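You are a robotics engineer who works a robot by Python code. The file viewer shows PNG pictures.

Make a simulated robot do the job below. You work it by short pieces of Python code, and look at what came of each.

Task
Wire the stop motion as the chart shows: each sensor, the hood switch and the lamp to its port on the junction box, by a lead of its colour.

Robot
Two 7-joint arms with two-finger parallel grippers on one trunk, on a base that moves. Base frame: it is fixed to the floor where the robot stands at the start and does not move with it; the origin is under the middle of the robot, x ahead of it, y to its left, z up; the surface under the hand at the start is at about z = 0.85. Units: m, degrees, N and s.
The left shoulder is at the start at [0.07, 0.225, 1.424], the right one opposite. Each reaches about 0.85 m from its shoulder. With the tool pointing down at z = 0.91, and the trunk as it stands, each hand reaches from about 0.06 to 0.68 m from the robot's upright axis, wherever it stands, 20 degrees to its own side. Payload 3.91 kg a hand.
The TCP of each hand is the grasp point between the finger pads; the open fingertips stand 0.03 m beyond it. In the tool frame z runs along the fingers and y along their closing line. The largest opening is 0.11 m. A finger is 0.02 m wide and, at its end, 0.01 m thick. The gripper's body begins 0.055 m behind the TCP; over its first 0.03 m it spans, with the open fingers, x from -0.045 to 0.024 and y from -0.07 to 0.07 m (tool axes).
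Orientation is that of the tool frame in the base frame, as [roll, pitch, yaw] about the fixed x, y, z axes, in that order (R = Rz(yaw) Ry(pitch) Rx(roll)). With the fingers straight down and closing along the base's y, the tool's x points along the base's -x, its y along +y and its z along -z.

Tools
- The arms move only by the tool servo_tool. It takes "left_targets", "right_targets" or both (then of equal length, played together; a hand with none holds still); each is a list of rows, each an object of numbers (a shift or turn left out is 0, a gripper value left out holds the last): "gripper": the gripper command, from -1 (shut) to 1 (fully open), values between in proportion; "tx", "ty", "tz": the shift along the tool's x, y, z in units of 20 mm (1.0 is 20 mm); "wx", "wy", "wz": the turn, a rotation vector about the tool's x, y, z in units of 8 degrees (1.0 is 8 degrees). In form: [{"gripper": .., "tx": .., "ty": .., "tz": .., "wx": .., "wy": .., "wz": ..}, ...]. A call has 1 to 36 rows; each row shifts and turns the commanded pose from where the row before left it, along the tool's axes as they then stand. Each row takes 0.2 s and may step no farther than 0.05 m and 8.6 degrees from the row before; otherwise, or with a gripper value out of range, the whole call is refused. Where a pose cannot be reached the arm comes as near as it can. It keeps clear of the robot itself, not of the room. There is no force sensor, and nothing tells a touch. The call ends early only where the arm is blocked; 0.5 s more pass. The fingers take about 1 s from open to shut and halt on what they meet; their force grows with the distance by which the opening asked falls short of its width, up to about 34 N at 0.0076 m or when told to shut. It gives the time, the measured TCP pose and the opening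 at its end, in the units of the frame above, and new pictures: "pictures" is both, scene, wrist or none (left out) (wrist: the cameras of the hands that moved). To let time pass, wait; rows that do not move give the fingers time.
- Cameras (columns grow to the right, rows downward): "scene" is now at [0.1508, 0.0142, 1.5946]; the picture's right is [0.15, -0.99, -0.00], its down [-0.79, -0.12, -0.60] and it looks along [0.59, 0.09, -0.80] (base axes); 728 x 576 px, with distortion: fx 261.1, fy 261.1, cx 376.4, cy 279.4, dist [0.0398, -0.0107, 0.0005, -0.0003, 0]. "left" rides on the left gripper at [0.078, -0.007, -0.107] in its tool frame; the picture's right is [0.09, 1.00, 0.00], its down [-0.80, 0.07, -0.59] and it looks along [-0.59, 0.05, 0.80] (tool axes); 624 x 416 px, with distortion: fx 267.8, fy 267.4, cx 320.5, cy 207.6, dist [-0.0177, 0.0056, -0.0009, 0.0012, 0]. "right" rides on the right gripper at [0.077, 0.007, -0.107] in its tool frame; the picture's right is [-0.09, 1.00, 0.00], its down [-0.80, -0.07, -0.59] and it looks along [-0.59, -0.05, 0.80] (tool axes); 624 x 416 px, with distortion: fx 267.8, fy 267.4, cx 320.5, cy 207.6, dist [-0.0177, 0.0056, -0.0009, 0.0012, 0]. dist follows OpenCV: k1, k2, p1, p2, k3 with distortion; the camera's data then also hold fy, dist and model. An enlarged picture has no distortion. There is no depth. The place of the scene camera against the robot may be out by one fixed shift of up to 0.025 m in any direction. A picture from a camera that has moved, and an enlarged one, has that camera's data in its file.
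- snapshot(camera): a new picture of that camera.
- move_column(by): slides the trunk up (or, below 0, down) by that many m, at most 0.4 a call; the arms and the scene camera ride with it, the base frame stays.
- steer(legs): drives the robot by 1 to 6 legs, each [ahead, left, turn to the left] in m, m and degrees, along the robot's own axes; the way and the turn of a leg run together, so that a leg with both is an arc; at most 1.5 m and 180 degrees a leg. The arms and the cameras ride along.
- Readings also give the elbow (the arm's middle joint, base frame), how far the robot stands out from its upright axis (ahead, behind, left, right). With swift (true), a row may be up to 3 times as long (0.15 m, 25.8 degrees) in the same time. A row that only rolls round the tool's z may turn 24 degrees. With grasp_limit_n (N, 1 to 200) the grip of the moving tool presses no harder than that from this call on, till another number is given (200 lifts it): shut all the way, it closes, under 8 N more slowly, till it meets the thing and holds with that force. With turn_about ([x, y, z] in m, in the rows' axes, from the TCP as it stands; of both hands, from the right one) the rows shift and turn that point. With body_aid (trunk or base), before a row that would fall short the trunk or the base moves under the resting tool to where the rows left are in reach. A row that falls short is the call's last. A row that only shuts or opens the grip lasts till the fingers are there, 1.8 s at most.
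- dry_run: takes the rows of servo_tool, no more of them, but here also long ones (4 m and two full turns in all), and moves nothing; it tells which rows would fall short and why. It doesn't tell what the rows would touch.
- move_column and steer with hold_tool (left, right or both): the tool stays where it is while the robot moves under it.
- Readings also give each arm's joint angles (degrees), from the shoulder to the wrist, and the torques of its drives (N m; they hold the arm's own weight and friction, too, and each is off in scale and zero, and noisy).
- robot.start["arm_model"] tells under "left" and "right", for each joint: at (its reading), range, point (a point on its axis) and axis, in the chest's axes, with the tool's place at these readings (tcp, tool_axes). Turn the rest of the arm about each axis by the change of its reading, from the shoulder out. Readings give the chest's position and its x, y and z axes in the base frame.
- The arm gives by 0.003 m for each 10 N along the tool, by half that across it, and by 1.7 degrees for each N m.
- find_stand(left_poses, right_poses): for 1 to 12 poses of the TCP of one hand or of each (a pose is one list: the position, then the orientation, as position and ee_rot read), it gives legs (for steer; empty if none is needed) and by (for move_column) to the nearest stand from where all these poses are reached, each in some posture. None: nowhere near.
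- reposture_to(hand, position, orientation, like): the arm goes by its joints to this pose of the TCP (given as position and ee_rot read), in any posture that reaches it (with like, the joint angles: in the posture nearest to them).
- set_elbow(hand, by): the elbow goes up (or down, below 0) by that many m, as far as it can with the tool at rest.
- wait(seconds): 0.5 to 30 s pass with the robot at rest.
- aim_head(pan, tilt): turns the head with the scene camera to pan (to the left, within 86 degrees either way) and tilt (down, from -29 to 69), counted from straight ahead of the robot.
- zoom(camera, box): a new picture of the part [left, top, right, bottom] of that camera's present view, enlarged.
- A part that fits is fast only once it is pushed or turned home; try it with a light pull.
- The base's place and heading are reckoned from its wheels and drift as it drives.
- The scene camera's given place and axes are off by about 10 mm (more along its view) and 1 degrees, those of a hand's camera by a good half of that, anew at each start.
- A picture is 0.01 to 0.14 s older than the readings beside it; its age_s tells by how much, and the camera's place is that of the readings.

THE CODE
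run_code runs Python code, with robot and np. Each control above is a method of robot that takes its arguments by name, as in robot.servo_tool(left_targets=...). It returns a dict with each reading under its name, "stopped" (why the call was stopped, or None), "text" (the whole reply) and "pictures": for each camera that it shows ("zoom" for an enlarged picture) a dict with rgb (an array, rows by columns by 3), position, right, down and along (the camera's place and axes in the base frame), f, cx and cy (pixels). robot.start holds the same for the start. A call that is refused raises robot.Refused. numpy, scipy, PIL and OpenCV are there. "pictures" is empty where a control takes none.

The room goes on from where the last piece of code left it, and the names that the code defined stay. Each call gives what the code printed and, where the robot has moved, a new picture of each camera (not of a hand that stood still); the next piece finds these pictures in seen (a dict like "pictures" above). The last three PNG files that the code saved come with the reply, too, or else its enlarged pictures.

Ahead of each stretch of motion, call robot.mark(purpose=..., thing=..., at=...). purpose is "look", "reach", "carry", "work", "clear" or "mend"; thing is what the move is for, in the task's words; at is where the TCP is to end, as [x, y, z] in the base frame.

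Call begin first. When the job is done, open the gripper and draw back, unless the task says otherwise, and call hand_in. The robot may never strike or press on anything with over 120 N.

Request:
begin()

```text
The code runs in /workdir/runs/start0.
time_s: 0.0
left_position: [0.2453, 0.1855, 1.0002]
left_ee_rot: [-180.0, -0.1, -180.0]
left_gripper_width: 0.11
left_joint angles: [-40.2, 10.3, -11.4, 135.2, 4.3, -93.8, 11.0]
left_joint torques: [-0.5, 0.23, 0.59, 8.54, -0.03, -0.03, -0.06]
left_elbow: [-0.1072, 0.2739, 1.1857]
right_position: [0.4228, -0.1351, 1.1839]
right_ee_rot: [-180.0, -0.1, -179.9]
right_gripper_width: 0.1096
right_joint angles: [104.0, 38.9, -101.4, 114.1, -83.2, 8.8, 164.7]
right_joint torques: [13.34, -0.93, 7.51, -0.29, -0.13, 0.05, 0.03]
right_elbow: [0.3083, -0.3968, 1.482]
trunk travel left (down, up): [-0.919, 0.021]
robot x, y, heading: [0.0021, -0.0007, 0.1]
stands out: [0.469, 0.265, 0.335, 0.467]
chest position: [0.003, -0.0001, 1.4232]
chest axes: [[1.0, 0.0, -0.0024], [0.0, 1.0, 0.0002], [0.0024, -0.0002, 1.0]]
head pan, tilt: [8.5, 53.2]
at 0 s; pictures: scene, right, left
```

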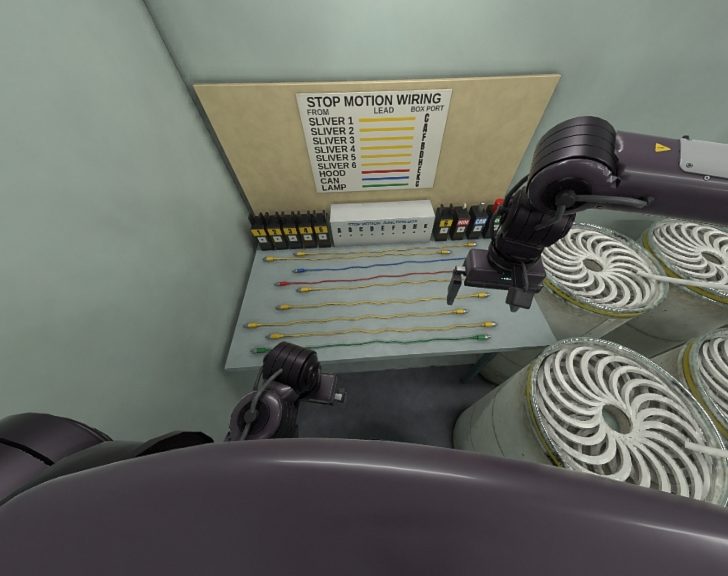

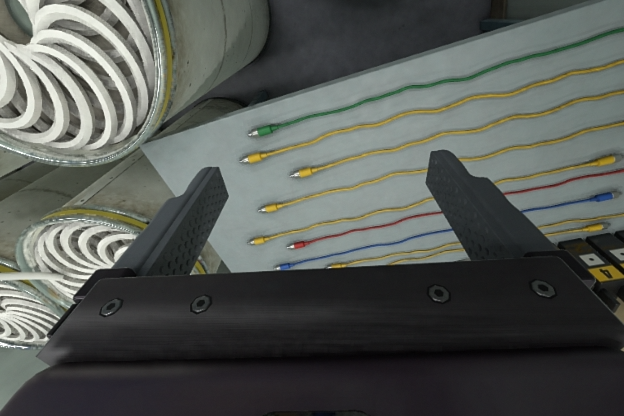

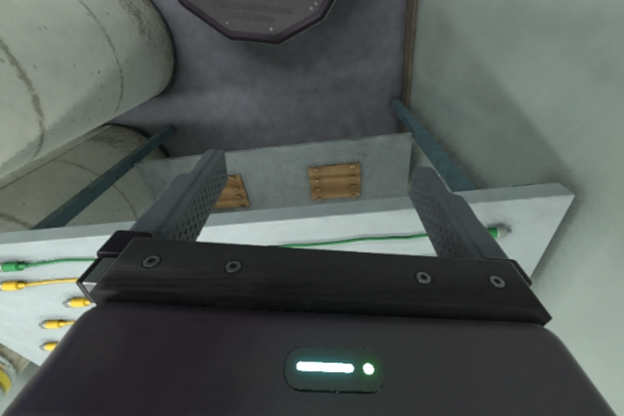

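```python
import numpy as np, cv2
from PIL import Image
print(robot.start.keys())
print(robot.start['arm_model'])
sc=robot.start['pictures']['scene']
print({k:v for k,v in sc.items() if k!='rgb'})
for i,b in enumerate([[285,80,465,200],[240,190,380,280],[370,185,510,275]]):
    r=robot.zoom(camera='scene',box=b)
    z=r['pictures']['zoom']
    print(z['rgb'].shape,{k:v for k,v in z.items() if k!='rgb'})
```

```text
dict_keys(['stopped', 'text', 'time_s', 'left_position', 'left_ee_rot', 'left_gripper_width', 'left_joint angles', 'left_joint torques', 'left_elbow', 'right_position', 'right_ee_rot', 'right_gripper_width', 'right_joint angles', 'right_joint torques', 'right_elbow', 'trunk travel left (down, up)', 'robot x, y, heading', 'stands out', 'chest position', 'chest axes', 'head pan, tilt', 'pictures', 'arm_model'])
{'left': {'at': [-40.24, 10.28, -11.45, 135.22, 4.33, -93.85, 11.02], 'range': [[-66.0, 170.0], [-23.0, 147.0], [-147.0, 147.0], [2.0, 144.0], [-84.0, 84.0], [-115.0, 115.0], [-172.0, 172.0]], 'point': [[0.0665, 0.1553, 0.0003], [0.0665, 0.2253, 0.0003], [0.0095, 0.2413, -0.0674], [-0.1091, 0.2749, -0.2386], [0.1665, 0.1993, -0.2385], [0.2399, 0.185, -0.2332], [0.2401, 0.185, -0.2882]], 'axis': [[0.0, -1.0, 0.0002], [0.7649, -0.0001, -0.6442], [0.6338, -0.1784, 0.7526], [-0.2645, -0.9644, -0.0058], [-0.0696, 0.0131, 0.9975], [-0.1912, -0.9816, -0.0005], [-0.0037, 0.0003, 1.0]], 'slides': [False, False, False, False, False, False, False], 'tcp': [0.2406, 0.1849, -0.4232], 'tool_axes': [[-1.0, 0.0, -0.0037], [0.0, 1.0, -0.0003], [0.0037, -0.0003, -1.0]]}, 'right': {'at': [103.99, 38.87, -101.43, 114.06, -83.24, 8.8, 164.67], 'range': [[-66.0, 170.0], [-23.0, 147.0], [-147.0, 147.0], [2.0, 144.0], [-84.0, 84.0], [-115.0, 115.0], [-172.0, 172.0]], 'point': [[0.0665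, -0.1547, 0.0004], [0.0665, -0.2247, 0.0004], [0.1345, -0.2812, 0.0175], [0.3059, -0.3977, 0.0566], [0.4051, -0.1315, 0.0267], [0.4164, -0.1346, -0.0474], [0.4166, -0.1346, -0.1024]], 'axis': [[0.0, -1.0, 0.0002], [0.2442, -0.0002, -0.9697], [0.755, -0.6275, 0.1902], [-0.1188, 0.1544, 0.9808], [0.9523, -0.2619, 0.1565], [0.2651, 0.9642, 0.0003], [0.0036, -0.0007, -1.0]], 'slides': [False, False, False, False, False, False, False], 'tcp': [0.4171, -0.1347, -0.2374], 'tool_axes': [[-1.0, 0.0007, -0.0036], [0.0007, 1.0, -0.0007], [0.0036, -0.0007, -1.0]]}}
{'position': array([0.1508, 0.0142, 1.5946]), 'right': array([ 1.472e-01, -9.891e-01, -5.000e-04]), 'down': array([-0.7932, -0.1178, -0.5975]), 'along': array([ 0.5909,  0.0884, -0.8019]), 'f': 261.1, 'cx': 376.4, 'cy': 279.4, 'fy': 261.1, 'dist': array([ 0.0398, -0.0107,  0.0005, -0.0003,  0.    ]), 'model': 'radial', 'age_s': 0.032}
(575, 728, 3) {'position': array([0.1508, 0.0142, 1.5946]), 'right': array([ 1.472e-01, -9.891e-01, -5.000e-04]), 'down': array([-0.7932, -0.1178, -0.5975]), 'along': array([ 0.5909,  0.0884, -0.8019]), 'f': 1064.1, 'cx': 369.4, 'cy': 846.8, 'age_s': 0.032}
(575, 728, 3) {'position': array([0.1508, 0.0142, 1.5946]), 'right': array([ 1.472e-01, -9.891e-01, -5.000e-04]), 'down': array([-0.7932, -0.1178, -0.5975]), 'along': array([ 0.5909,  0.0884, -0.8019]), 'f': 1371.4, 'cx': 709.1, 'cy': 519.6, 'age_s': 0.032}
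(575, 728, 3) {'position': array([0.1508, 0.0142, 1.5946]), 'right': array([ 1.472e-01, -9.891e-01, -5.000e-04]), 'down': array([-0.7932, -0.1178, -0.5975]), 'along': array([ 0.5909,  0.0884, -0.8019]), 'f': 1369.8, 'cx': 33.3, 'cy': 545.4, 'age_s': 0.032}
at 0 s; pictures: 002_zoom.png, 003_zoom.png, 004_zoom.png
```

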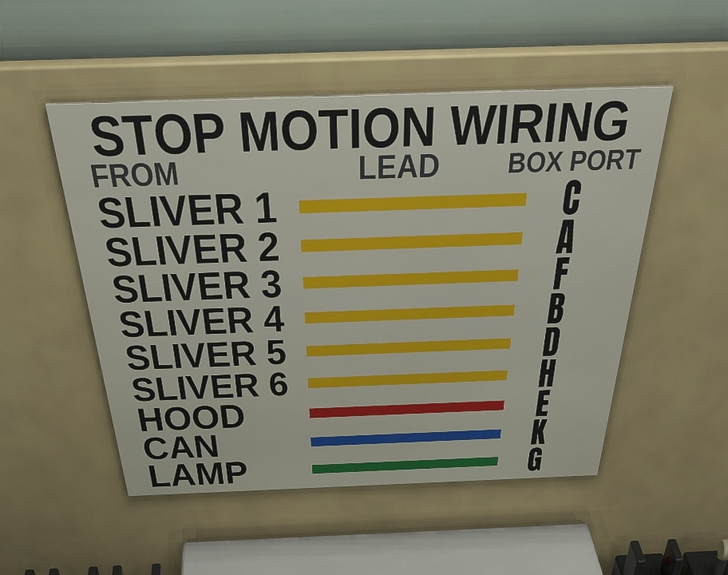

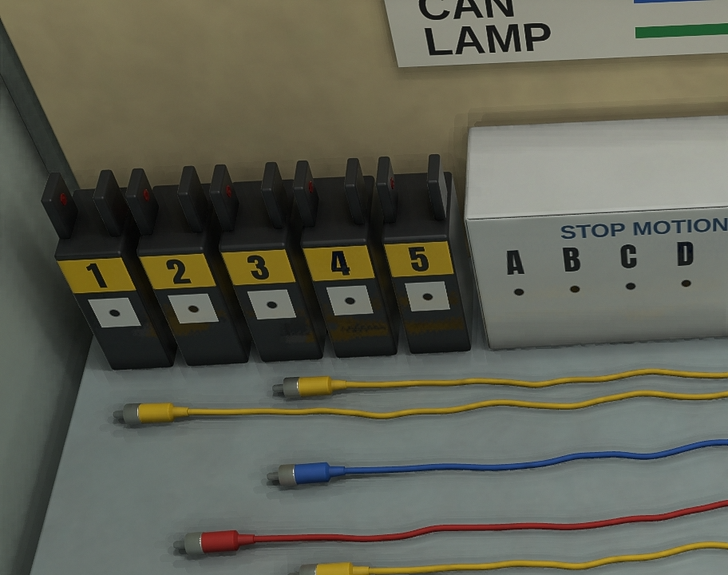

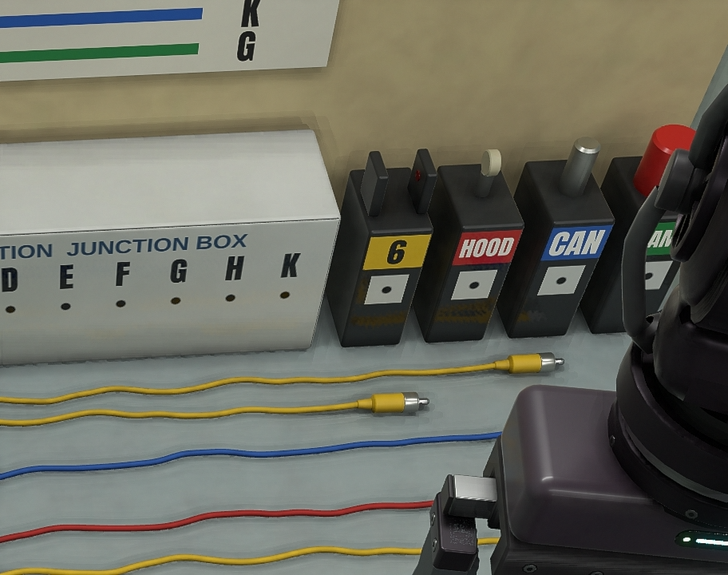

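```python
Z={}
def zoom(cam,b,name=None):
    r=robot.zoom(camera=cam,box=b)
    z=r['pictures']['zoom']
    if name: Z[name]=z
    return z
zoom('scene',[225,235,375,375],'L');zoom('scene',[400,225,560,375],'R');zoom('scene',[390,100,450,195],'chart')
```

```text
at 0 s; pictures: 005_zoom.png, 006_zoom.png, 007_zoom.png
```

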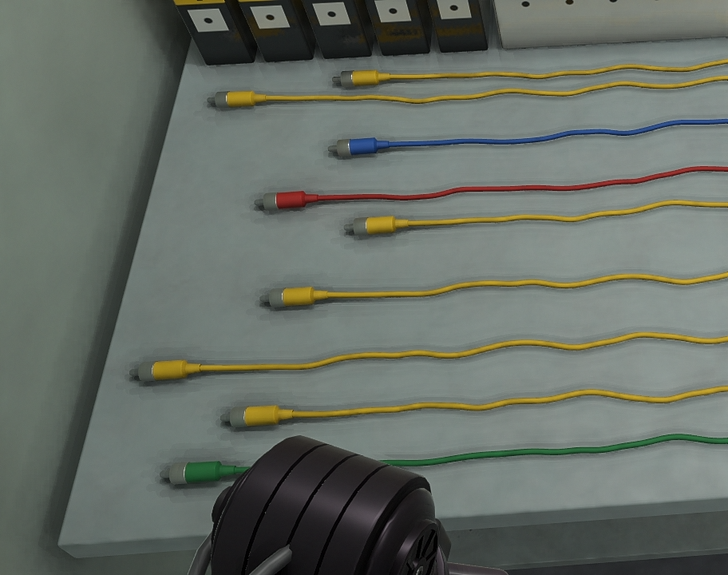

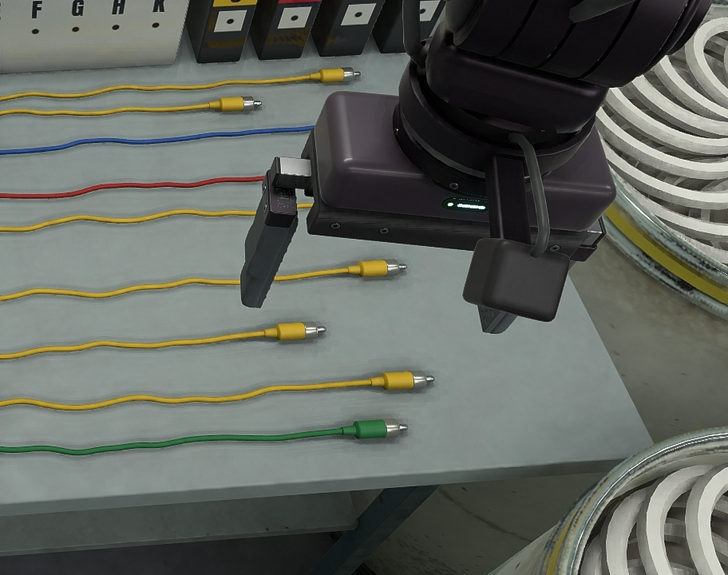

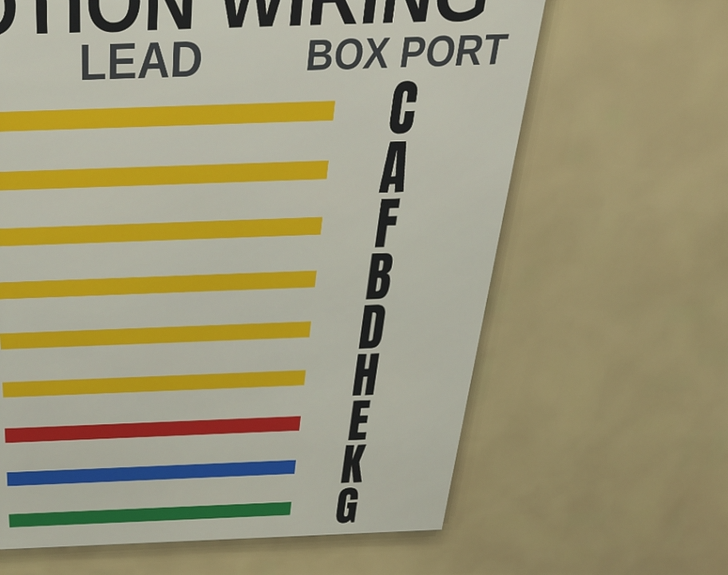

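```python
zoom('right',[225,110,345,200],'r1');zoom('right',[235,195,355,280],'r2');zoom('right',[520,140,624,300],'r3')
for k in ['right','left']:
    print({a:v for a,v in robot.start['pictures'][k].items() if a!='rgb'})
```

```text
{'position': array([ 0.3448, -0.1289,  1.2935]), 'right': array([8.880e-02, 9.961e-01, 6.000e-04]), 'down': array([ 0.8019, -0.0719,  0.5932]), 'along': array([ 0.5908, -0.0522, -0.805 ]), 'f': 267.8, 'cx': 320.5, 'cy': 207.6, 'fy': 267.4, 'dist': array([-0.0177,  0.0056, -0.0009,  0.0012,  0.    ]), 'model': 'radial', 'age_s': 0.041}
{'position': array([0.1686, 0.1769, 1.106 ]), 'right': array([-0.0889,  0.996 , -0.0014]), 'down': array([0.8011, 0.0723, 0.5942]), 'along': array([ 0.592 ,  0.0517, -0.8044]), 'f': 267.8, 'cx': 320.5, 'cy': 207.6, 'fy': 267.4, 'dist': array([-0.0177,  0.0056, -0.0009,  0.0012,  0.    ]), 'model': 'radial', 'age_s': 0.034}
at 0 s; pictures: 008_zoom.png, 009_zoom.png, 010_zoom.png
```

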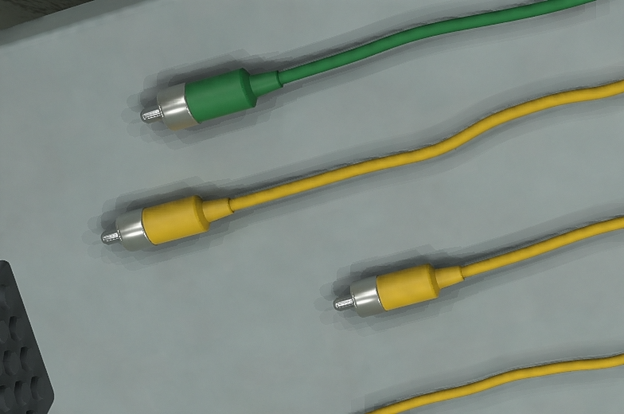

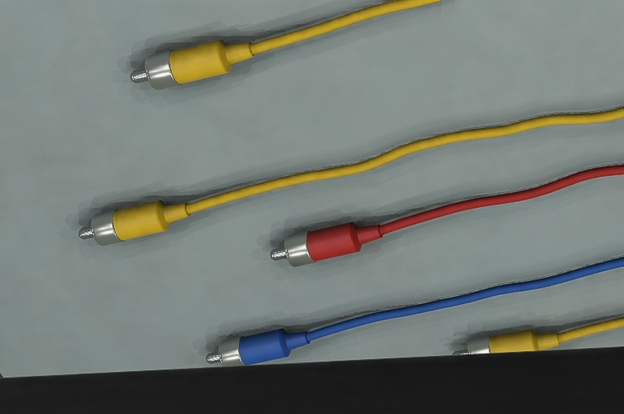

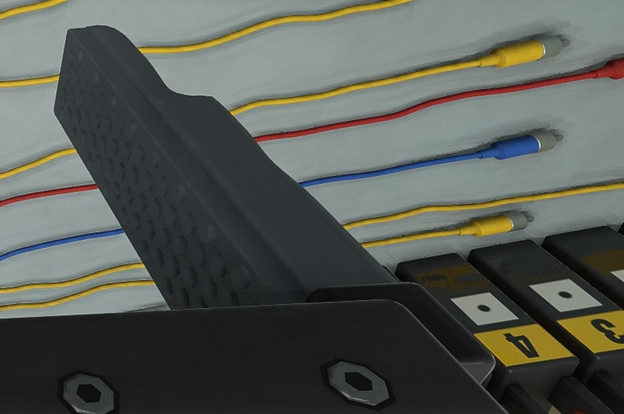

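```python
from scipy.spatial.transform import Rotation as Rot
np.set_printoptions(precision=4,suppress=True,linewidth=160)
def ray(c,u,v):
    if 'dist' in c and c['dist'] is not None:
        K=np.array([[c['f'],0,c['cx']],[0,c.get('fy',c['f']),c['cy']],[0,0,1.]])
        x,y=cv2.undistortPoints(np.array([[[u,v]]],float),K,np.array(c['dist'],float))[0,0]
    else:
        x,y=(u-c['cx'])/c['f'],(v-c['cy'])/c['f']
    d=x*np.array(c['right'])+y*np.array(c['down'])+np.array(c['along'])
    return np.array(c['position']),d/np.linalg.norm(d)
def onz(c,u,v,z):
    o,d=ray(c,u,v); return o+d*(z-o[2])/d[2]
def proj(c,P):
    P=np.atleast_2d(P)-np.array(c['position'])
    X=np.stack([P@np.array(c['right']),P@np.array(c['down']),P@np.array(c['along'])],1)
    K=np.array([[c['f'],0,c['cx']],[0,c.get('fy',c['f']),c['cy']],[0,0,1.]])
    d=np.array(c['dist'],float) if c.get('dist') is not None else np.zeros(5)
    return cv2.projectPoints(X,np.zeros(3),np.zeros(3),K,d)[0][:,0]
def tri(rays):
    A=np.zeros((3,3));b=np.zeros(3)
    for o,d in rays:
        M=np.eye(3)-np.outer(d,d);A+=M;b+=M@o
    P=np.linalg.solve(A,b)
    return P,[np.linalg.norm(np.cross(P-o,d)) for o,d in rays]
P0=robot.start['pictures']
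sc,rc,lc=P0['scene'],P0['right'],P0['left']
# tips
for nm,a,b in [('green',(Z['R'],408,428),(Z['r1'],141,118)),('y8',(Z['R'],434,380),(Z['r1'],102,239)),('y7',(Z['R'],326,330),(Z['r1'],334,305)),('y6',(Z['R'],406,268),(Z['r2'],131,78)),
   ('blueL',(Z['L'],329,151),(Z['r3'],564,139)),('y1L',(Z['L'],333,80),(Z['r3'],534,217)),('y5L',(Z['L'],345,229),(Z['r3'],570,43))]:
    print(nm,tri([ray(*a),ray(*b)]),onz(*a,0.857),onz(*b,0.857))
print('table corners',onz(Z['L'],58,545,.85),onz(Z['R'],654,443,.85),onz(rc,141,146,.85),onz(lc,574,195,.85),onz(lc,0,243,.85))
print('base of sensors',[onz(Z['L'],u,v,.85) for u,v in [(206,65),(256,62),(487,50),(503,49)]],[onz(Z['R'],u,v,.85) for u,v in [(176,63),(198,62),(246,61),(367,54)]])
print('sock4',tri([ray(Z['L'],393,11),ray(Z['r3'],484,308)]))
print('sock3',tri([ray(Z['L'],332,14),ray(Z['r3'],566,294)]))
```

```text
green (array([ 0.4403, -0.2092,  1.0328]), [np.float64(0.0021882118042421974), np.float64(0.0021882118042421857)]) [ 0.532  -0.2764  0.857 ] [ 0.5031 -0.2667  0.857 ]
y8 (array([ 0.437 , -0.2003,  1.0992]), [np.float64(0.0023074389811166694), np.float64(0.0023074389811166907)]) [ 0.578  -0.3019  0.857 ] [ 0.5501 -0.2943  0.857 ]
y7 (array([ 0.5322, -0.1844,  0.9716]), [np.float64(0.008102678550367115), np.float64(0.008102678550367032)]) [ 0.6125 -0.218   0.857 ] [ 0.5876 -0.2082  0.857 ]
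y6 (array([ 0.678 , -0.2906,  0.8521]), [np.float64(0.009630228050782409), np.float64(0.009630228050782492)]) [ 0.6863 -0.2912  0.857 ] [ 0.6625 -0.2865  0.857 ]
blueL (array([0.6461, 0.3725, 0.9085]), [np.float64(0.0007205005947764473), np.float64(0.000720500594776411)]) [0.6842 0.3995 0.857 ] [0.6854 0.439  0.857 ]
y1L (array([0.7228, 0.3974, 0.9042]), [np.float64(0.002159313620076938), np.float64(0.0021593136200771025)]) [0.7648 0.424  0.857 ] [0.7653 0.4595 0.857 ]
y5L (array([0.5718, 0.3332, 0.9105]), [np.float64(0.0017493538956977095), np.float64(0.0017493538956976523)]) [0.607  0.3587 0.857 ] [0.6013 0.3964 0.857 ]
table corners [0.3288 0.4713 0.85  ] [ 0.551  -0.4693  0.85  ] [ 0.5069 -0.4627  0.85  ] [0.3129 0.4836 0.85  ] [ 0.4557 -0.232   0.85  ]
base of sensors [array([0.7713, 0.5523, 0.85  ]), array([0.7819, 0.5072, 0.85  ]), array([0.8289, 0.2959, 0.85  ]), array([0.8324, 0.2812, 0.85  ])] [array([ 0.917, -0.086,  0.85 ]), array([ 0.9218, -0.1085,  0.85  ]), array([ 0.9306, -0.1577,  0.85  ]), array([ 0.9595, -0.2828,  0.85  ])]
sock4 (array([0.7679, 0.3485, 0.9493]), [np.float64(0.002282966639191887), np.float64(0.002282966639191926)])
sock3 (array([0.7557, 0.3974, 0.9509]), [np.float64(0.0020894947134257012), np.float64(0.002089494713425798)])
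at 0 s; pictures: none, as the robot has not moved
```

```python
zoom('left',[0,250,150,360],'l1');zoom('left',[460,170,600,270],'l2');zoom('right',[110,100,260,200],'r4')
```

```text
at 0 s; pictures: 011_zoom.png, 012_zoom.png, 013_zoom.png
```

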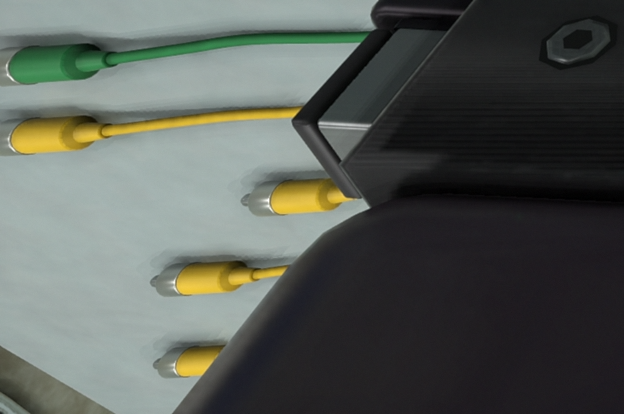

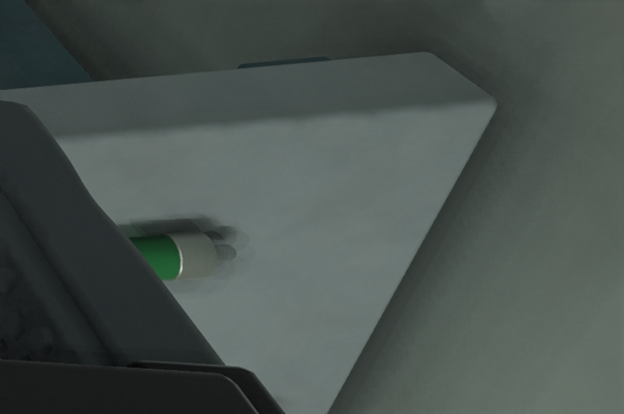

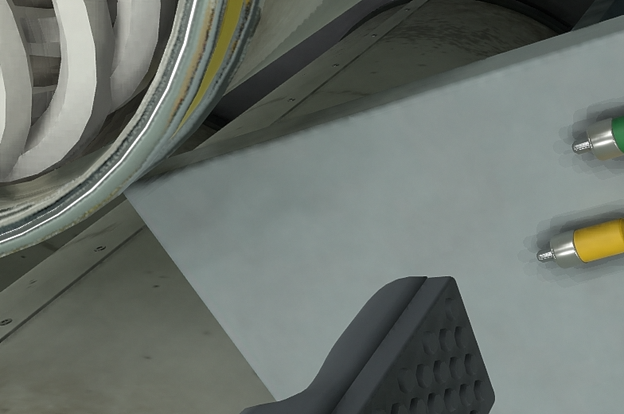

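```python
from scipy.optimize import least_squares
# observations: name -> list of (camera key, pic, u, v)
obs={
'gR':[('s',Z['R'],408,428),('r',Z['r1'],141,118)],
'y8R':[('s',Z['R'],434,380),('r',Z['r1'],102,239)],
'y7R':[('s',Z['R'],326,330),('r',Z['r1'],334,305),('l',Z['l1'],243,201)],
'y6R':[('s',Z['R'],406,268),('r',Z['r2'],131,78),('l',Z['l1'],152,283)],
'y5R':[('r',Z['r2'],79,235),('l',Z['l1'],155,365)],
'bL':[('s',Z['L'],329,151),('r',Z['r3'],564,139)],
'y1L':[('s',Z['L'],333,80),('r',Z['r3'],534,217)],
'y5L':[('s',Z['L'],345,229),('r',Z['r3'],570,43)],
'gL':[('s',Z['L'],160,475),('l',Z['l2'],235,253)],
'y2R':[('s',Z['R'],261,103),('r',Z['r2'],453,355)],
'gRb':[('s',Z['R'],342,431),('r',Z['r1'],279,79),('l',Z['l1'],114,58)],
'y8Rb':[('s',Z['R'],370,382),('r',Z['r1'],230,206),('l',Z['l1'],109,130)],
'cL':[('s',Z['L'],58,545),('l',Z['l2'],497,104)],
'cR':[('s',Z['R'],654,443),('r',Z['r4'],124,193)],
'k4':[('s',Z['L'],393,11),('r',Z['r3'],484,308)],
'k3':[('s',Z['L'],332,14),('r',Z['r3'],566,294)]}
names=list(obs)
def adj(c,p):
    R=Rot.from_rotvec(p[3:6]).as_matrix();d=dict(c)
    d['position']=np.array(c['position'])+p[:3]
    for k in['right','down','along']: d[k]=R@np.array(c[k])
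    return d
def res(x):
    cp={'s':x[:6],'r':x[6:12],'l':x[12:18]};zt=x[18];r=[]
    for i,n in enumerate(names):
        P=x[19+3*i:22+3*i]
        for k,c,u,v in obs[n]: r+=list((proj(adj(c,cp[k]),P)[0]-[u,v])/1.5)
        if n[0]=='c': r.append((P[2]-zt)/.001)
        elif n[0]!='k': r.append((P[2]-zt-.008)/.001)
    r+=list(x[:3]/.012)+list(x[3:6]/.012)
    for o in(6,12): r+=list(x[o:o+3]/.004)+list(x[o+3:o+6]/.007)
    return np.array(r)
x0=np.r_[np.zeros(18),.85,np.concatenate([onz(*obs[n][0][1:],.857) for n in names])]
s=least_squares(res,x0);x=s.x
print(s.cost,x[:6],x[6:12],x[12:18],x[18])
print('sd z',np.sqrt(np.linalg.inv(s.jac.T@s.jac)[18,18]))
for i,n in enumerate(names): print(n,x[19+3*i:22+3*i])
print(s.fun.round(1))
cp0={'s':x[:6],'r':x[6:12],'l':x[12:18]}
```

```text
31.557685466878752 [-0.0182  0.0213  0.0137  0.0002  0.0112 -0.0231] [ 0.0038 -0.0024 -0.0113 -0.0053 -0.0013  0.007 ] [-0.0017 -0.      0.0098  0.0021  0.0018 -0.0003] 0.8539598874537215
sd z 0.005926486676783189
gR [ 0.5026 -0.2654  0.8619]
y8R [ 0.5481 -0.2918  0.8619]
y7R [ 0.5836 -0.2082  0.8622]
y6R [ 0.6562 -0.2833  0.8625]
y5R [ 0.742  -0.3264  0.8621]
bL [0.6699 0.4108 0.8622]
y1L [0.7482 0.4323 0.8621]
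y5L [0.5911 0.3711 0.8619]
gL [0.3693 0.4387 0.862 ]
y2R [ 0.8355 -0.1651  0.8619]
gRb [ 0.4929 -0.2139  0.8613]
y8Rb [ 0.539  -0.2406  0.8613]
cL [0.3146 0.4931 0.8538]
cR [ 0.5104 -0.4592  0.8545]
k4 [0.7927 0.3765 0.9138]
k3 [0.7808 0.4295 0.9147]
[-0.3 -1.2 -0.2 -0.5 -0.1 -0.3 -1.2 -0.3 -0.5 -0.1 -0.1 -0.7 -0.  -0.1 -0.  -0.4  0.3  0.  -1.2 -0.1 -0.3  0.1 -0.5  0.5 -0.2 -0.1  0.2  0.1  0.1 -0.3 -0.9
 -0.3 -0.9  0.2 -0.3  0.5 -0.2  0.4  0.1  0.2 -0.2  0.1 -0.1 -0.1  0.1 -0.1  0.  -0.   0.  -0.1  0.3 -0.   0.2 -0.   0.1 -0.4  0.2 -0.4 -0.2  0.4 -0.7  0.2
 -0.3  0.2 -0.3 -0.2  0.4 -0.6  0.3  0.2  0.1  0.1 -0.2  0.4  4.1  0.7  1.9  0.5 -0.1  0.4 -0.1  0.3 -0.2  0.8 -0.1  0.7 -1.5  1.8  1.1  0.   0.9 -1.9  0.9
 -0.6 -2.8 -0.8 -0.2  1.  -0.4 -0.   2.4  0.3  0.3 -0. ]
at 0 s; pictures: none, as the robot has not moved
```

```python
zoom('scene',[240,190,380,280],'SL');zoom('scene',[370,185,510,275],'SR')
def S(k): return adj(Z[k],cp0['s'])
zt=0.852
base=[onz(S('SL'),u,v,zt) for u,v in [(113,369),(172,366),(190,365),(249,362),(263,362),(322,359),(337,357),(396,355),(410,354),(470,351),(491,349),(728,339)]]+[onz(S('SR'),u,v,zt) for u,v in [(0,361),(310,349),(340,347),(402,345),(423,343),(485,340),(505,337),(567,335),(590,333)]]
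base=np.array(base);print(base)
pf=np.polyfit(base[:,1],base[:,0],1);psi=-np.arctan(pf[0]);print(np.degrees(psi),pf)
Rz=lambda a:Rot.from_euler('z',a).as_matrix()
T=lambda P:np.array(P)@Rz(psi)
print(T(base))
xf=T(base)[:,0].mean()
def onface(c,u,v,xf=xf):
    o,d=ray(c,u,v);o=T(o);d=T(d);return o+d*(xf-o[0])/d[0]
px={'1':('SL',114,313),'2':('SL',193,309),'3':('SL',272,305),'4':('SL',350,301),'5':('SL',428,297),'A':('SL',519,292),'B':('SL',575,289),'C':('SL',630,286),'D':('SL',686,283),
'E':('SR',66,306),'F':('SR',120,303),'G':('SR',176,300),'H':('SR',230,298),'K':('SR',285,295),'6':('SR',386,289),'HOOD':('SR',474,285),'CAN':('SR',561,281),'LAMP':('SR',648,276)}
for k,(p,u,v) in px.items(): print(k,onface(S(p),u,v))
print('tops',onface(S('SL'),466,218),onface(S('SL'),380,226),onface(S('SR'),339,218),onface(S('SR'),400,213))
print('left tips')
for i,(u,v,ub,vb) in enumerate([(333,80,388,77),(207,102,268,98),(329,151,388,144),(254,205,317,197),(345,229,407,224),(260,300,328,294),(130,374,202,368),(221,419,293,413),(160,475,237,470)]):
    a,b=T(onz(S('L'),u,v,zt+.008)),T(onz(S('L'),ub,vb,zt+.008));print(i+1,a,b,np.linalg.norm(a-b))
print('right tips')
for nm,p,u,v in [(1,'R',361,74),(2,'R',261,103),(6,'R',406,268),(7,'R',326,330),(8,'R',434,380),(9,'R',408,428)]: print(nm,T(onz(S(p),u,v,zt+.008)))
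for nm,u,v in [(3,206,359),(4,271,256),(5,79,235)]: print(nm,T(onz(adj(Z['r2'],cp0['r']),u,v,zt+.008)))
print('corners',T(x[19+3*12:22+3*12]),T(x[19+3*13:22+3*13]))
```

```text
[[ 0.7617  0.5621  0.852 ]
 [ 0.77    0.5196  0.852 ]
 [ 0.7726  0.5066  0.852 ]
 [ 0.7809  0.464   0.852 ]
 [ 0.7821  0.4536  0.852 ]
 [ 0.7905  0.4108  0.852 ]
 [ 0.7938  0.4003  0.852 ]
 [ 0.8012  0.357   0.852 ]
 [ 0.8034  0.3469  0.852 ]
 [ 0.8119  0.303   0.852 ]
 [ 0.8158  0.2878  0.852 ]
 [ 0.8478  0.1125  0.852 ]
 [ 0.8471  0.1521  0.852 ]
 [ 0.8884 -0.0806  0.852 ]
 [ 0.8933 -0.1033  0.852 ]
 [ 0.9012 -0.1503  0.852 ]
 [ 0.9053 -0.1663  0.852 ]
 [ 0.9143 -0.2135  0.852 ]
 [ 0.9194 -0.2289  0.852 ]
 [ 0.9274 -0.2763  0.852 ]
 [ 0.9318 -0.2941  0.852 ]]
11.21666337044273 [-0.1983  0.8727]
[[ 0.8565  0.4032  0.852 ]
 [ 0.8563  0.3599  0.852 ]
 [ 0.8564  0.3467  0.852 ]
 [ 0.8562  0.3032  0.852 ]
 [ 0.8554  0.2928  0.852 ]
 [ 0.8553  0.2492  0.852 ]
 [ 0.8565  0.2382  0.852 ]
 [ 0.8553  0.1944  0.852 ]
 [ 0.8556  0.184   0.852 ]
 [ 0.8553  0.1392  0.852 ]
 [ 0.8562  0.1236  0.852 ]
 [ 0.8535 -0.0546  0.852 ]
 [ 0.8605 -0.0155  0.852 ]
 [ 0.8557 -0.2519  0.852 ]
 [ 0.8561 -0.2751  0.852 ]
 [ 0.8547 -0.3227  0.852 ]
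 [ 0.8557 -0.3392  0.852 ]
 [ 0.8553 -0.3873  0.852 ]
 [ 0.8573 -0.4034  0.852 ]
 [ 0.856  -0.4514  0.852 ]
 [ 0.8568 -0.4697  0.852 ]]
1 [0.856  0.3824 0.9094]
2 [0.856  0.3271 0.9093]
3 [0.856  0.2715 0.9092]
4 [0.856  0.2164 0.9092]
5 [0.856  0.161  0.9091]
A [0.856  0.0961 0.9094]
B [0.856  0.056  0.9095]
C [0.856  0.0164 0.9096]
D [ 0.856  -0.0239  0.9097]
E [ 0.856  -0.0643  0.9099]
F [ 0.856  -0.1035  0.9101]
G [ 0.856  -0.1443  0.9102]
H [ 0.856  -0.1839  0.9094]
K [ 0.856  -0.2242  0.9095]
6 [ 0.856  -0.2985  0.9103]
HOOD [ 0.856  -0.3638  0.9097]
CAN [ 0.856  -0.4288  0.9092]
LAMP [ 0.856  -0.4937  0.9097]
tops [0.856  0.1236 0.9805] [0.856  0.1819 0.9772] [ 0.856  -0.2513  0.9795] [ 0.856  -0.2934  0.9812]
left tips
1 [0.8209 0.279  0.86  ] [0.8209 0.2285 0.86  ] 0.0504672971966089
2 [0.8023 0.3905 0.86  ] [0.8031 0.3357 0.86  ] 0.05475602156317222
3 [0.7372 0.2729 0.86  ] [0.7413 0.2218 0.86  ] 0.05129619340438828
4 [0.6833 0.3296 0.86  ] [0.6878 0.2773 0.86  ] 0.052500892362054845
5 [0.653  0.2499 0.86  ] [0.6543 0.1986 0.86  ] 0.05128058411994813
6 [0.5893 0.3101 0.86  ] [0.5909 0.2567 0.86  ] 0.053510775044753
7 [0.5309 0.399  0.86  ] [0.532  0.3452 0.86  ] 0.053880132346071107
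8 [0.4887 0.3233 0.86  ] [0.4897 0.2706 0.86  ] 0.05270032149721774
9 [0.4483 0.3595 0.86  ] [0.4481 0.3049 0.86  ] 0.0546326065863477
right tips
1 [ 0.8213 -0.4367  0.86  ]
2 [ 0.7897 -0.3255  0.86  ]
6 [ 0.5882 -0.4062  0.86  ]
7 [ 0.5322 -0.3185  0.86  ]
8 [ 0.4801 -0.3937  0.86  ]
9 [ 0.4405 -0.3588  0.86  ]
3 [ 0.7598 -0.4421  0.86  ]
4 [ 0.702 -0.387  0.86 ]
5 [ 0.6662 -0.4658  0.86  ]
corners [0.4045 0.4225 0.8538] [ 0.4113 -0.5497  0.8545]
at 0 s; pictures: 014_zoom.png, 015_zoom.png
```

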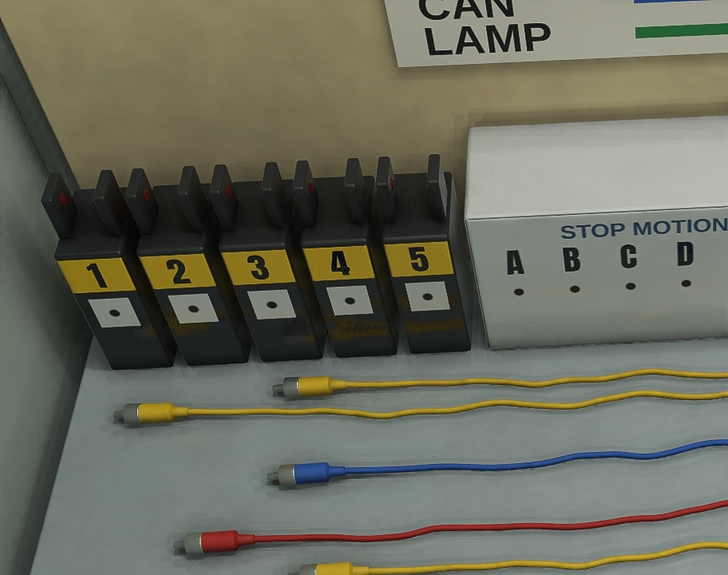

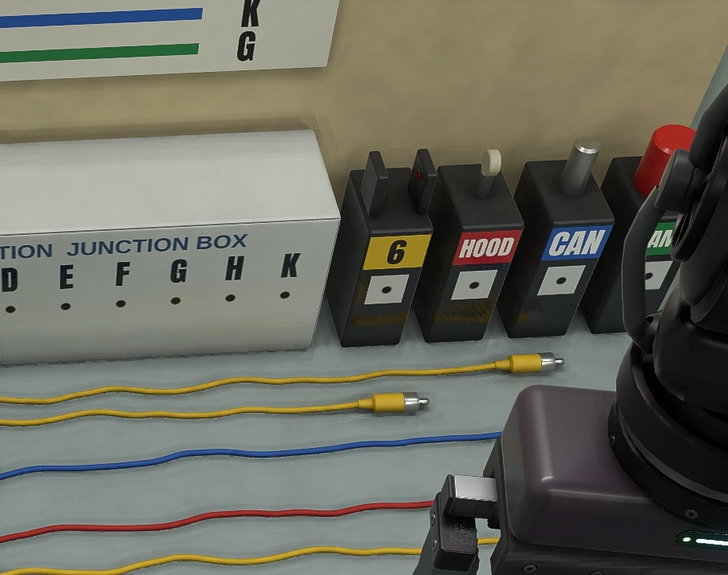

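```python
zoom('left',[130,0,480,233],'l3');zoom('scene',[440,200,580,320],'hand');zoom('scene',[200,330,560,470],'under')
L=adj(lc,cp0['l'])
for z in [0,.1,.2,.3]:
    print(z,'base front',[onz(L,u,v,z) for u,v in [(222,37),(275,42),(322,20),(335,0),(180,0)]])
print('wall floor',[T(onz(L,u,v,0)) for u,v in [(407,0),(401,95)]])
print('legs foot',[T(onz(L,u,v,0)) for u,v in [(394,103),(172,130)]])
for z in [.1,.15,.2,.25,.3]: print('shelf',z,[T(onz(L,u,v,z)) for u,v in [(411,132),(140,165)]])
```

```text
0 base front [array([ 0.2685, -0.1637,  0.    ]), array([0.2679, 0.0234, 0.    ]), array([0.1889, 0.1844, 0.    ]), array([0.1307, 0.2221, 0.    ]), array([ 0.1743, -0.2901,  0.    ])]
0.1 base front [array([ 0.2593, -0.1331,  0.1   ]), array([0.2589, 0.0372, 0.1   ]), array([0.1869, 0.1837, 0.1   ]), array([0.1339, 0.2181, 0.1   ]), array([ 0.1736, -0.2483,  0.1   ])]
0.2 base front [array([ 0.2502, -0.1026,  0.2   ]), array([0.2498, 0.0509, 0.2   ]), array([0.185 , 0.1831, 0.2   ]), array([0.1372, 0.214 , 0.2   ]), array([ 0.1729, -0.2064,  0.2   ])]
0.3 base front [array([ 0.2411, -0.0721,  0.3   ]), array([0.2407, 0.0647, 0.3   ]), array([0.183 , 0.1824, 0.3   ]), array([0.1404, 0.21  , 0.3   ]), array([ 0.1723, -0.1646,  0.3   ])]
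wall floor [array([0.1967, 0.4293, 0.    ]), array([0.4982, 0.43  , 0.    ])]
legs foot [array([0.5263, 0.404 , 0.    ]), array([ 0.5357, -0.5349,  0.    ])]
shelf 0.1 [array([0.6148, 0.4524, 0.1   ]), array([ 0.6362, -0.6767,  0.1   ])]
shelf 0.15 [array([0.5942, 0.4371, 0.15  ]), array([ 0.6147, -0.6365,  0.15  ])]
shelf 0.2 [array([0.5737, 0.4218, 0.2   ]), array([ 0.5931, -0.5962,  0.2   ])]
shelf 0.25 [array([0.5532, 0.4065, 0.25  ]), array([ 0.5715, -0.556 ,  0.25  ])]
shelf 0.3 [array([0.5327, 0.3911, 0.3   ]), array([ 0.55  , -0.5157,  0.3   ])]
at 0 s; pictures: 016_zoom.png, 017_zoom.png, 018_zoom.png
```

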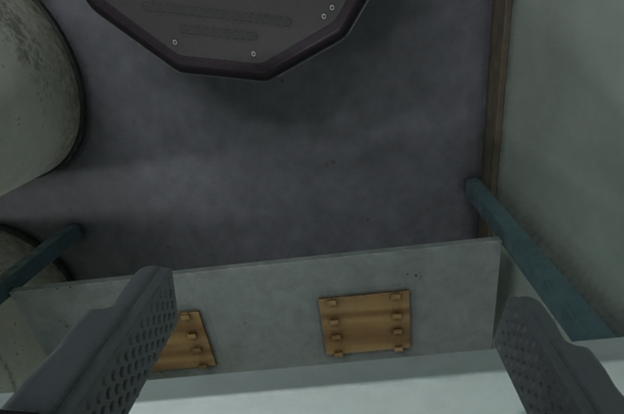

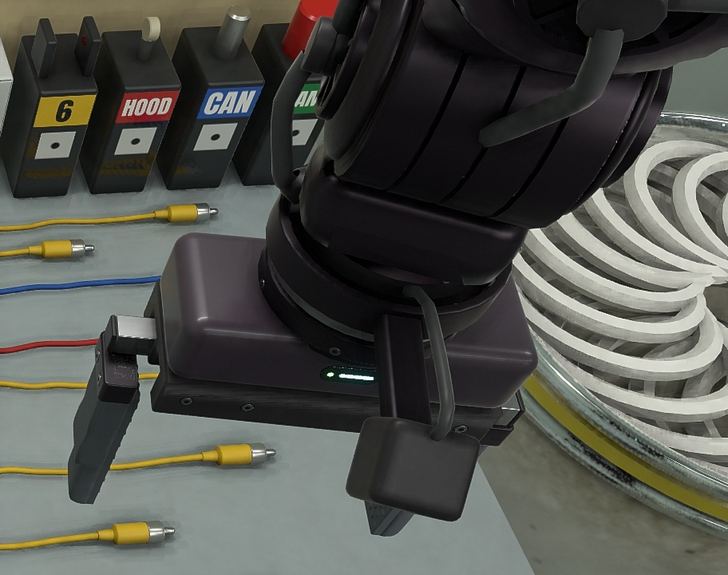

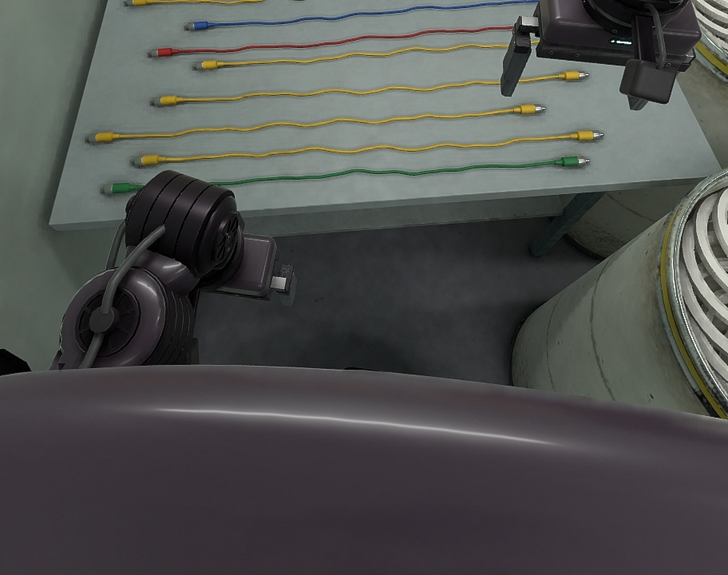

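```python
tcp=np.array(robot.start['right_position'])
H=S('hand')
print('finger tips',[onz(H,u,v,tcp[2]-.03)-tcp for u,v in [(68,501),(88,504),(372,533),(393,536)]])
print('rail',[onz(H,u,v,tcp[2]+.055)-tcp for u,v in [(151,411),(480,441)]])
for dz in (.085,.095,.105): print('housing top',dz,[onz(H,u,v,tcp[2]+dz)-tcp for u,v in [(175,236),(187,335),(536,365),(520,260)]])
print('cam housing',[onz(H,u,v,tcp[2]+.12)-tcp for u,v in [(362,418),(478,440),(462,520),(365,500)]])
# finger geometry in own camera
for k,c in (('r',rc),('l',lc)):
    t=np.array(robot.start[('right' if k=='r' else 'left')+'_position'])
    pts=[(218,167),(229,196),(430,153),(426,182)] if k=='r' else [(224,151),(227,181),(414,170),(410,197)]
    print(k,[onz(c,u,v,t[2]-.03)-t for u,v in pts])
L3=adj(Z['l3'],cp0['l'])
print('can floor',[T(onz(L3,u,v,0)) for u,v in [(58,8),(80,60),(88,110),(80,150),(60,170)]])
s0=adj(sc,cp0['s'])
for z in(.9,.95,1.0): print('can rim',z,[T(onz(s0,u,v,z))[:2] for u,v in [(527,390),(545,352),(590,338),(535,440)]])
print('board corners',[onface(s0,u,v,0.94) for u,v in [(193,84),(561,74)]])
print('box top back',T(onz(S('SL'),470,127,.98)),T(onz(S('SR'),311,130,.98)))
zoom('scene',[130,0,290,260],'wall');zoom('scene',[180,190,300,400],'wall2')
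```

```text
finger tips [array([-0.0068,  0.0653, -0.03  ]), array([-0.0072,  0.057 , -0.03  ]), array([-0.0068, -0.058 , -0.03  ]), array([-0.0072, -0.0663, -0.03  ])]
rail [array([-0.0186,  0.0544,  0.055 ]), array([-0.0174, -0.0591,  0.055 ])]
housing top 0.085 [array([0.0391, 0.0497, 0.085 ]), array([-0.007 ,  0.0493,  0.085 ]), array([-0.0056, -0.066 ,  0.085 ]), array([ 0.0424, -0.072 ,  0.085 ])]
housing top 0.095 [array([0.0294, 0.0532, 0.095 ]), array([-0.0153,  0.0529,  0.095 ]), array([-0.014, -0.059,  0.095]), array([ 0.0326, -0.0649,  0.095 ])]
housing top 0.105 [array([0.0197, 0.0568, 0.105 ]), array([-0.0236,  0.0565,  0.105 ]), array([-0.0224, -0.052 ,  0.105 ]), array([ 0.0228, -0.0577,  0.105 ])]
cam housing [array([-0.0613,  0.0137,  0.12  ]), array([-0.0651, -0.0182,  0.12  ]), array([-0.0931, -0.008 ,  0.12  ]), array([-0.0898,  0.0176,  0.12  ])]
r [array([-0.0102, -0.0599, -0.03  ]), array([ 0.0103, -0.0594, -0.03  ]), array([-0.0082,  0.062 , -0.03  ]), array([ 0.011 ,  0.0625, -0.03  ])]
l [array([-0.0104, -0.0559, -0.03  ]), array([ 0.0088, -0.0565, -0.03  ]), array([-0.0082,  0.0509, -0.03  ]), array([ 0.0103,  0.054 , -0.03  ])]
can floor [array([ 0.1183, -0.3852,  0.    ]), array([ 0.2014, -0.3796,  0.    ]), array([ 0.2875, -0.4011,  0.    ]), array([ 0.3602, -0.4515,  0.    ]), array([ 0.3953, -0.5143,  0.    ])]
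can rim 0.9 [array([ 0.2789, -0.3814]), array([ 0.3717, -0.471 ]), array([ 0.4036, -0.6137]), array([ 0.1739, -0.3545])]
can rim 0.95 [array([ 0.2689, -0.3539]), array([ 0.3552, -0.4371]), array([ 0.3848, -0.5697]), array([ 0.1713, -0.3289])]
can rim 1.0 [array([ 0.2589, -0.3263]), array([ 0.3386, -0.4032]), array([ 0.366 , -0.5258]), array([ 0.1687, -0.3032])]
board corners [array([0.94  , 0.4018, 1.3598]), array([ 0.94  , -0.5266,  1.3583])]
box top back [0.9529 0.1241 0.98  ] [ 0.9517 -0.2502  0.98  ]
at 0 s; pictures: 019_zoom.png, 020_zoom.png
```

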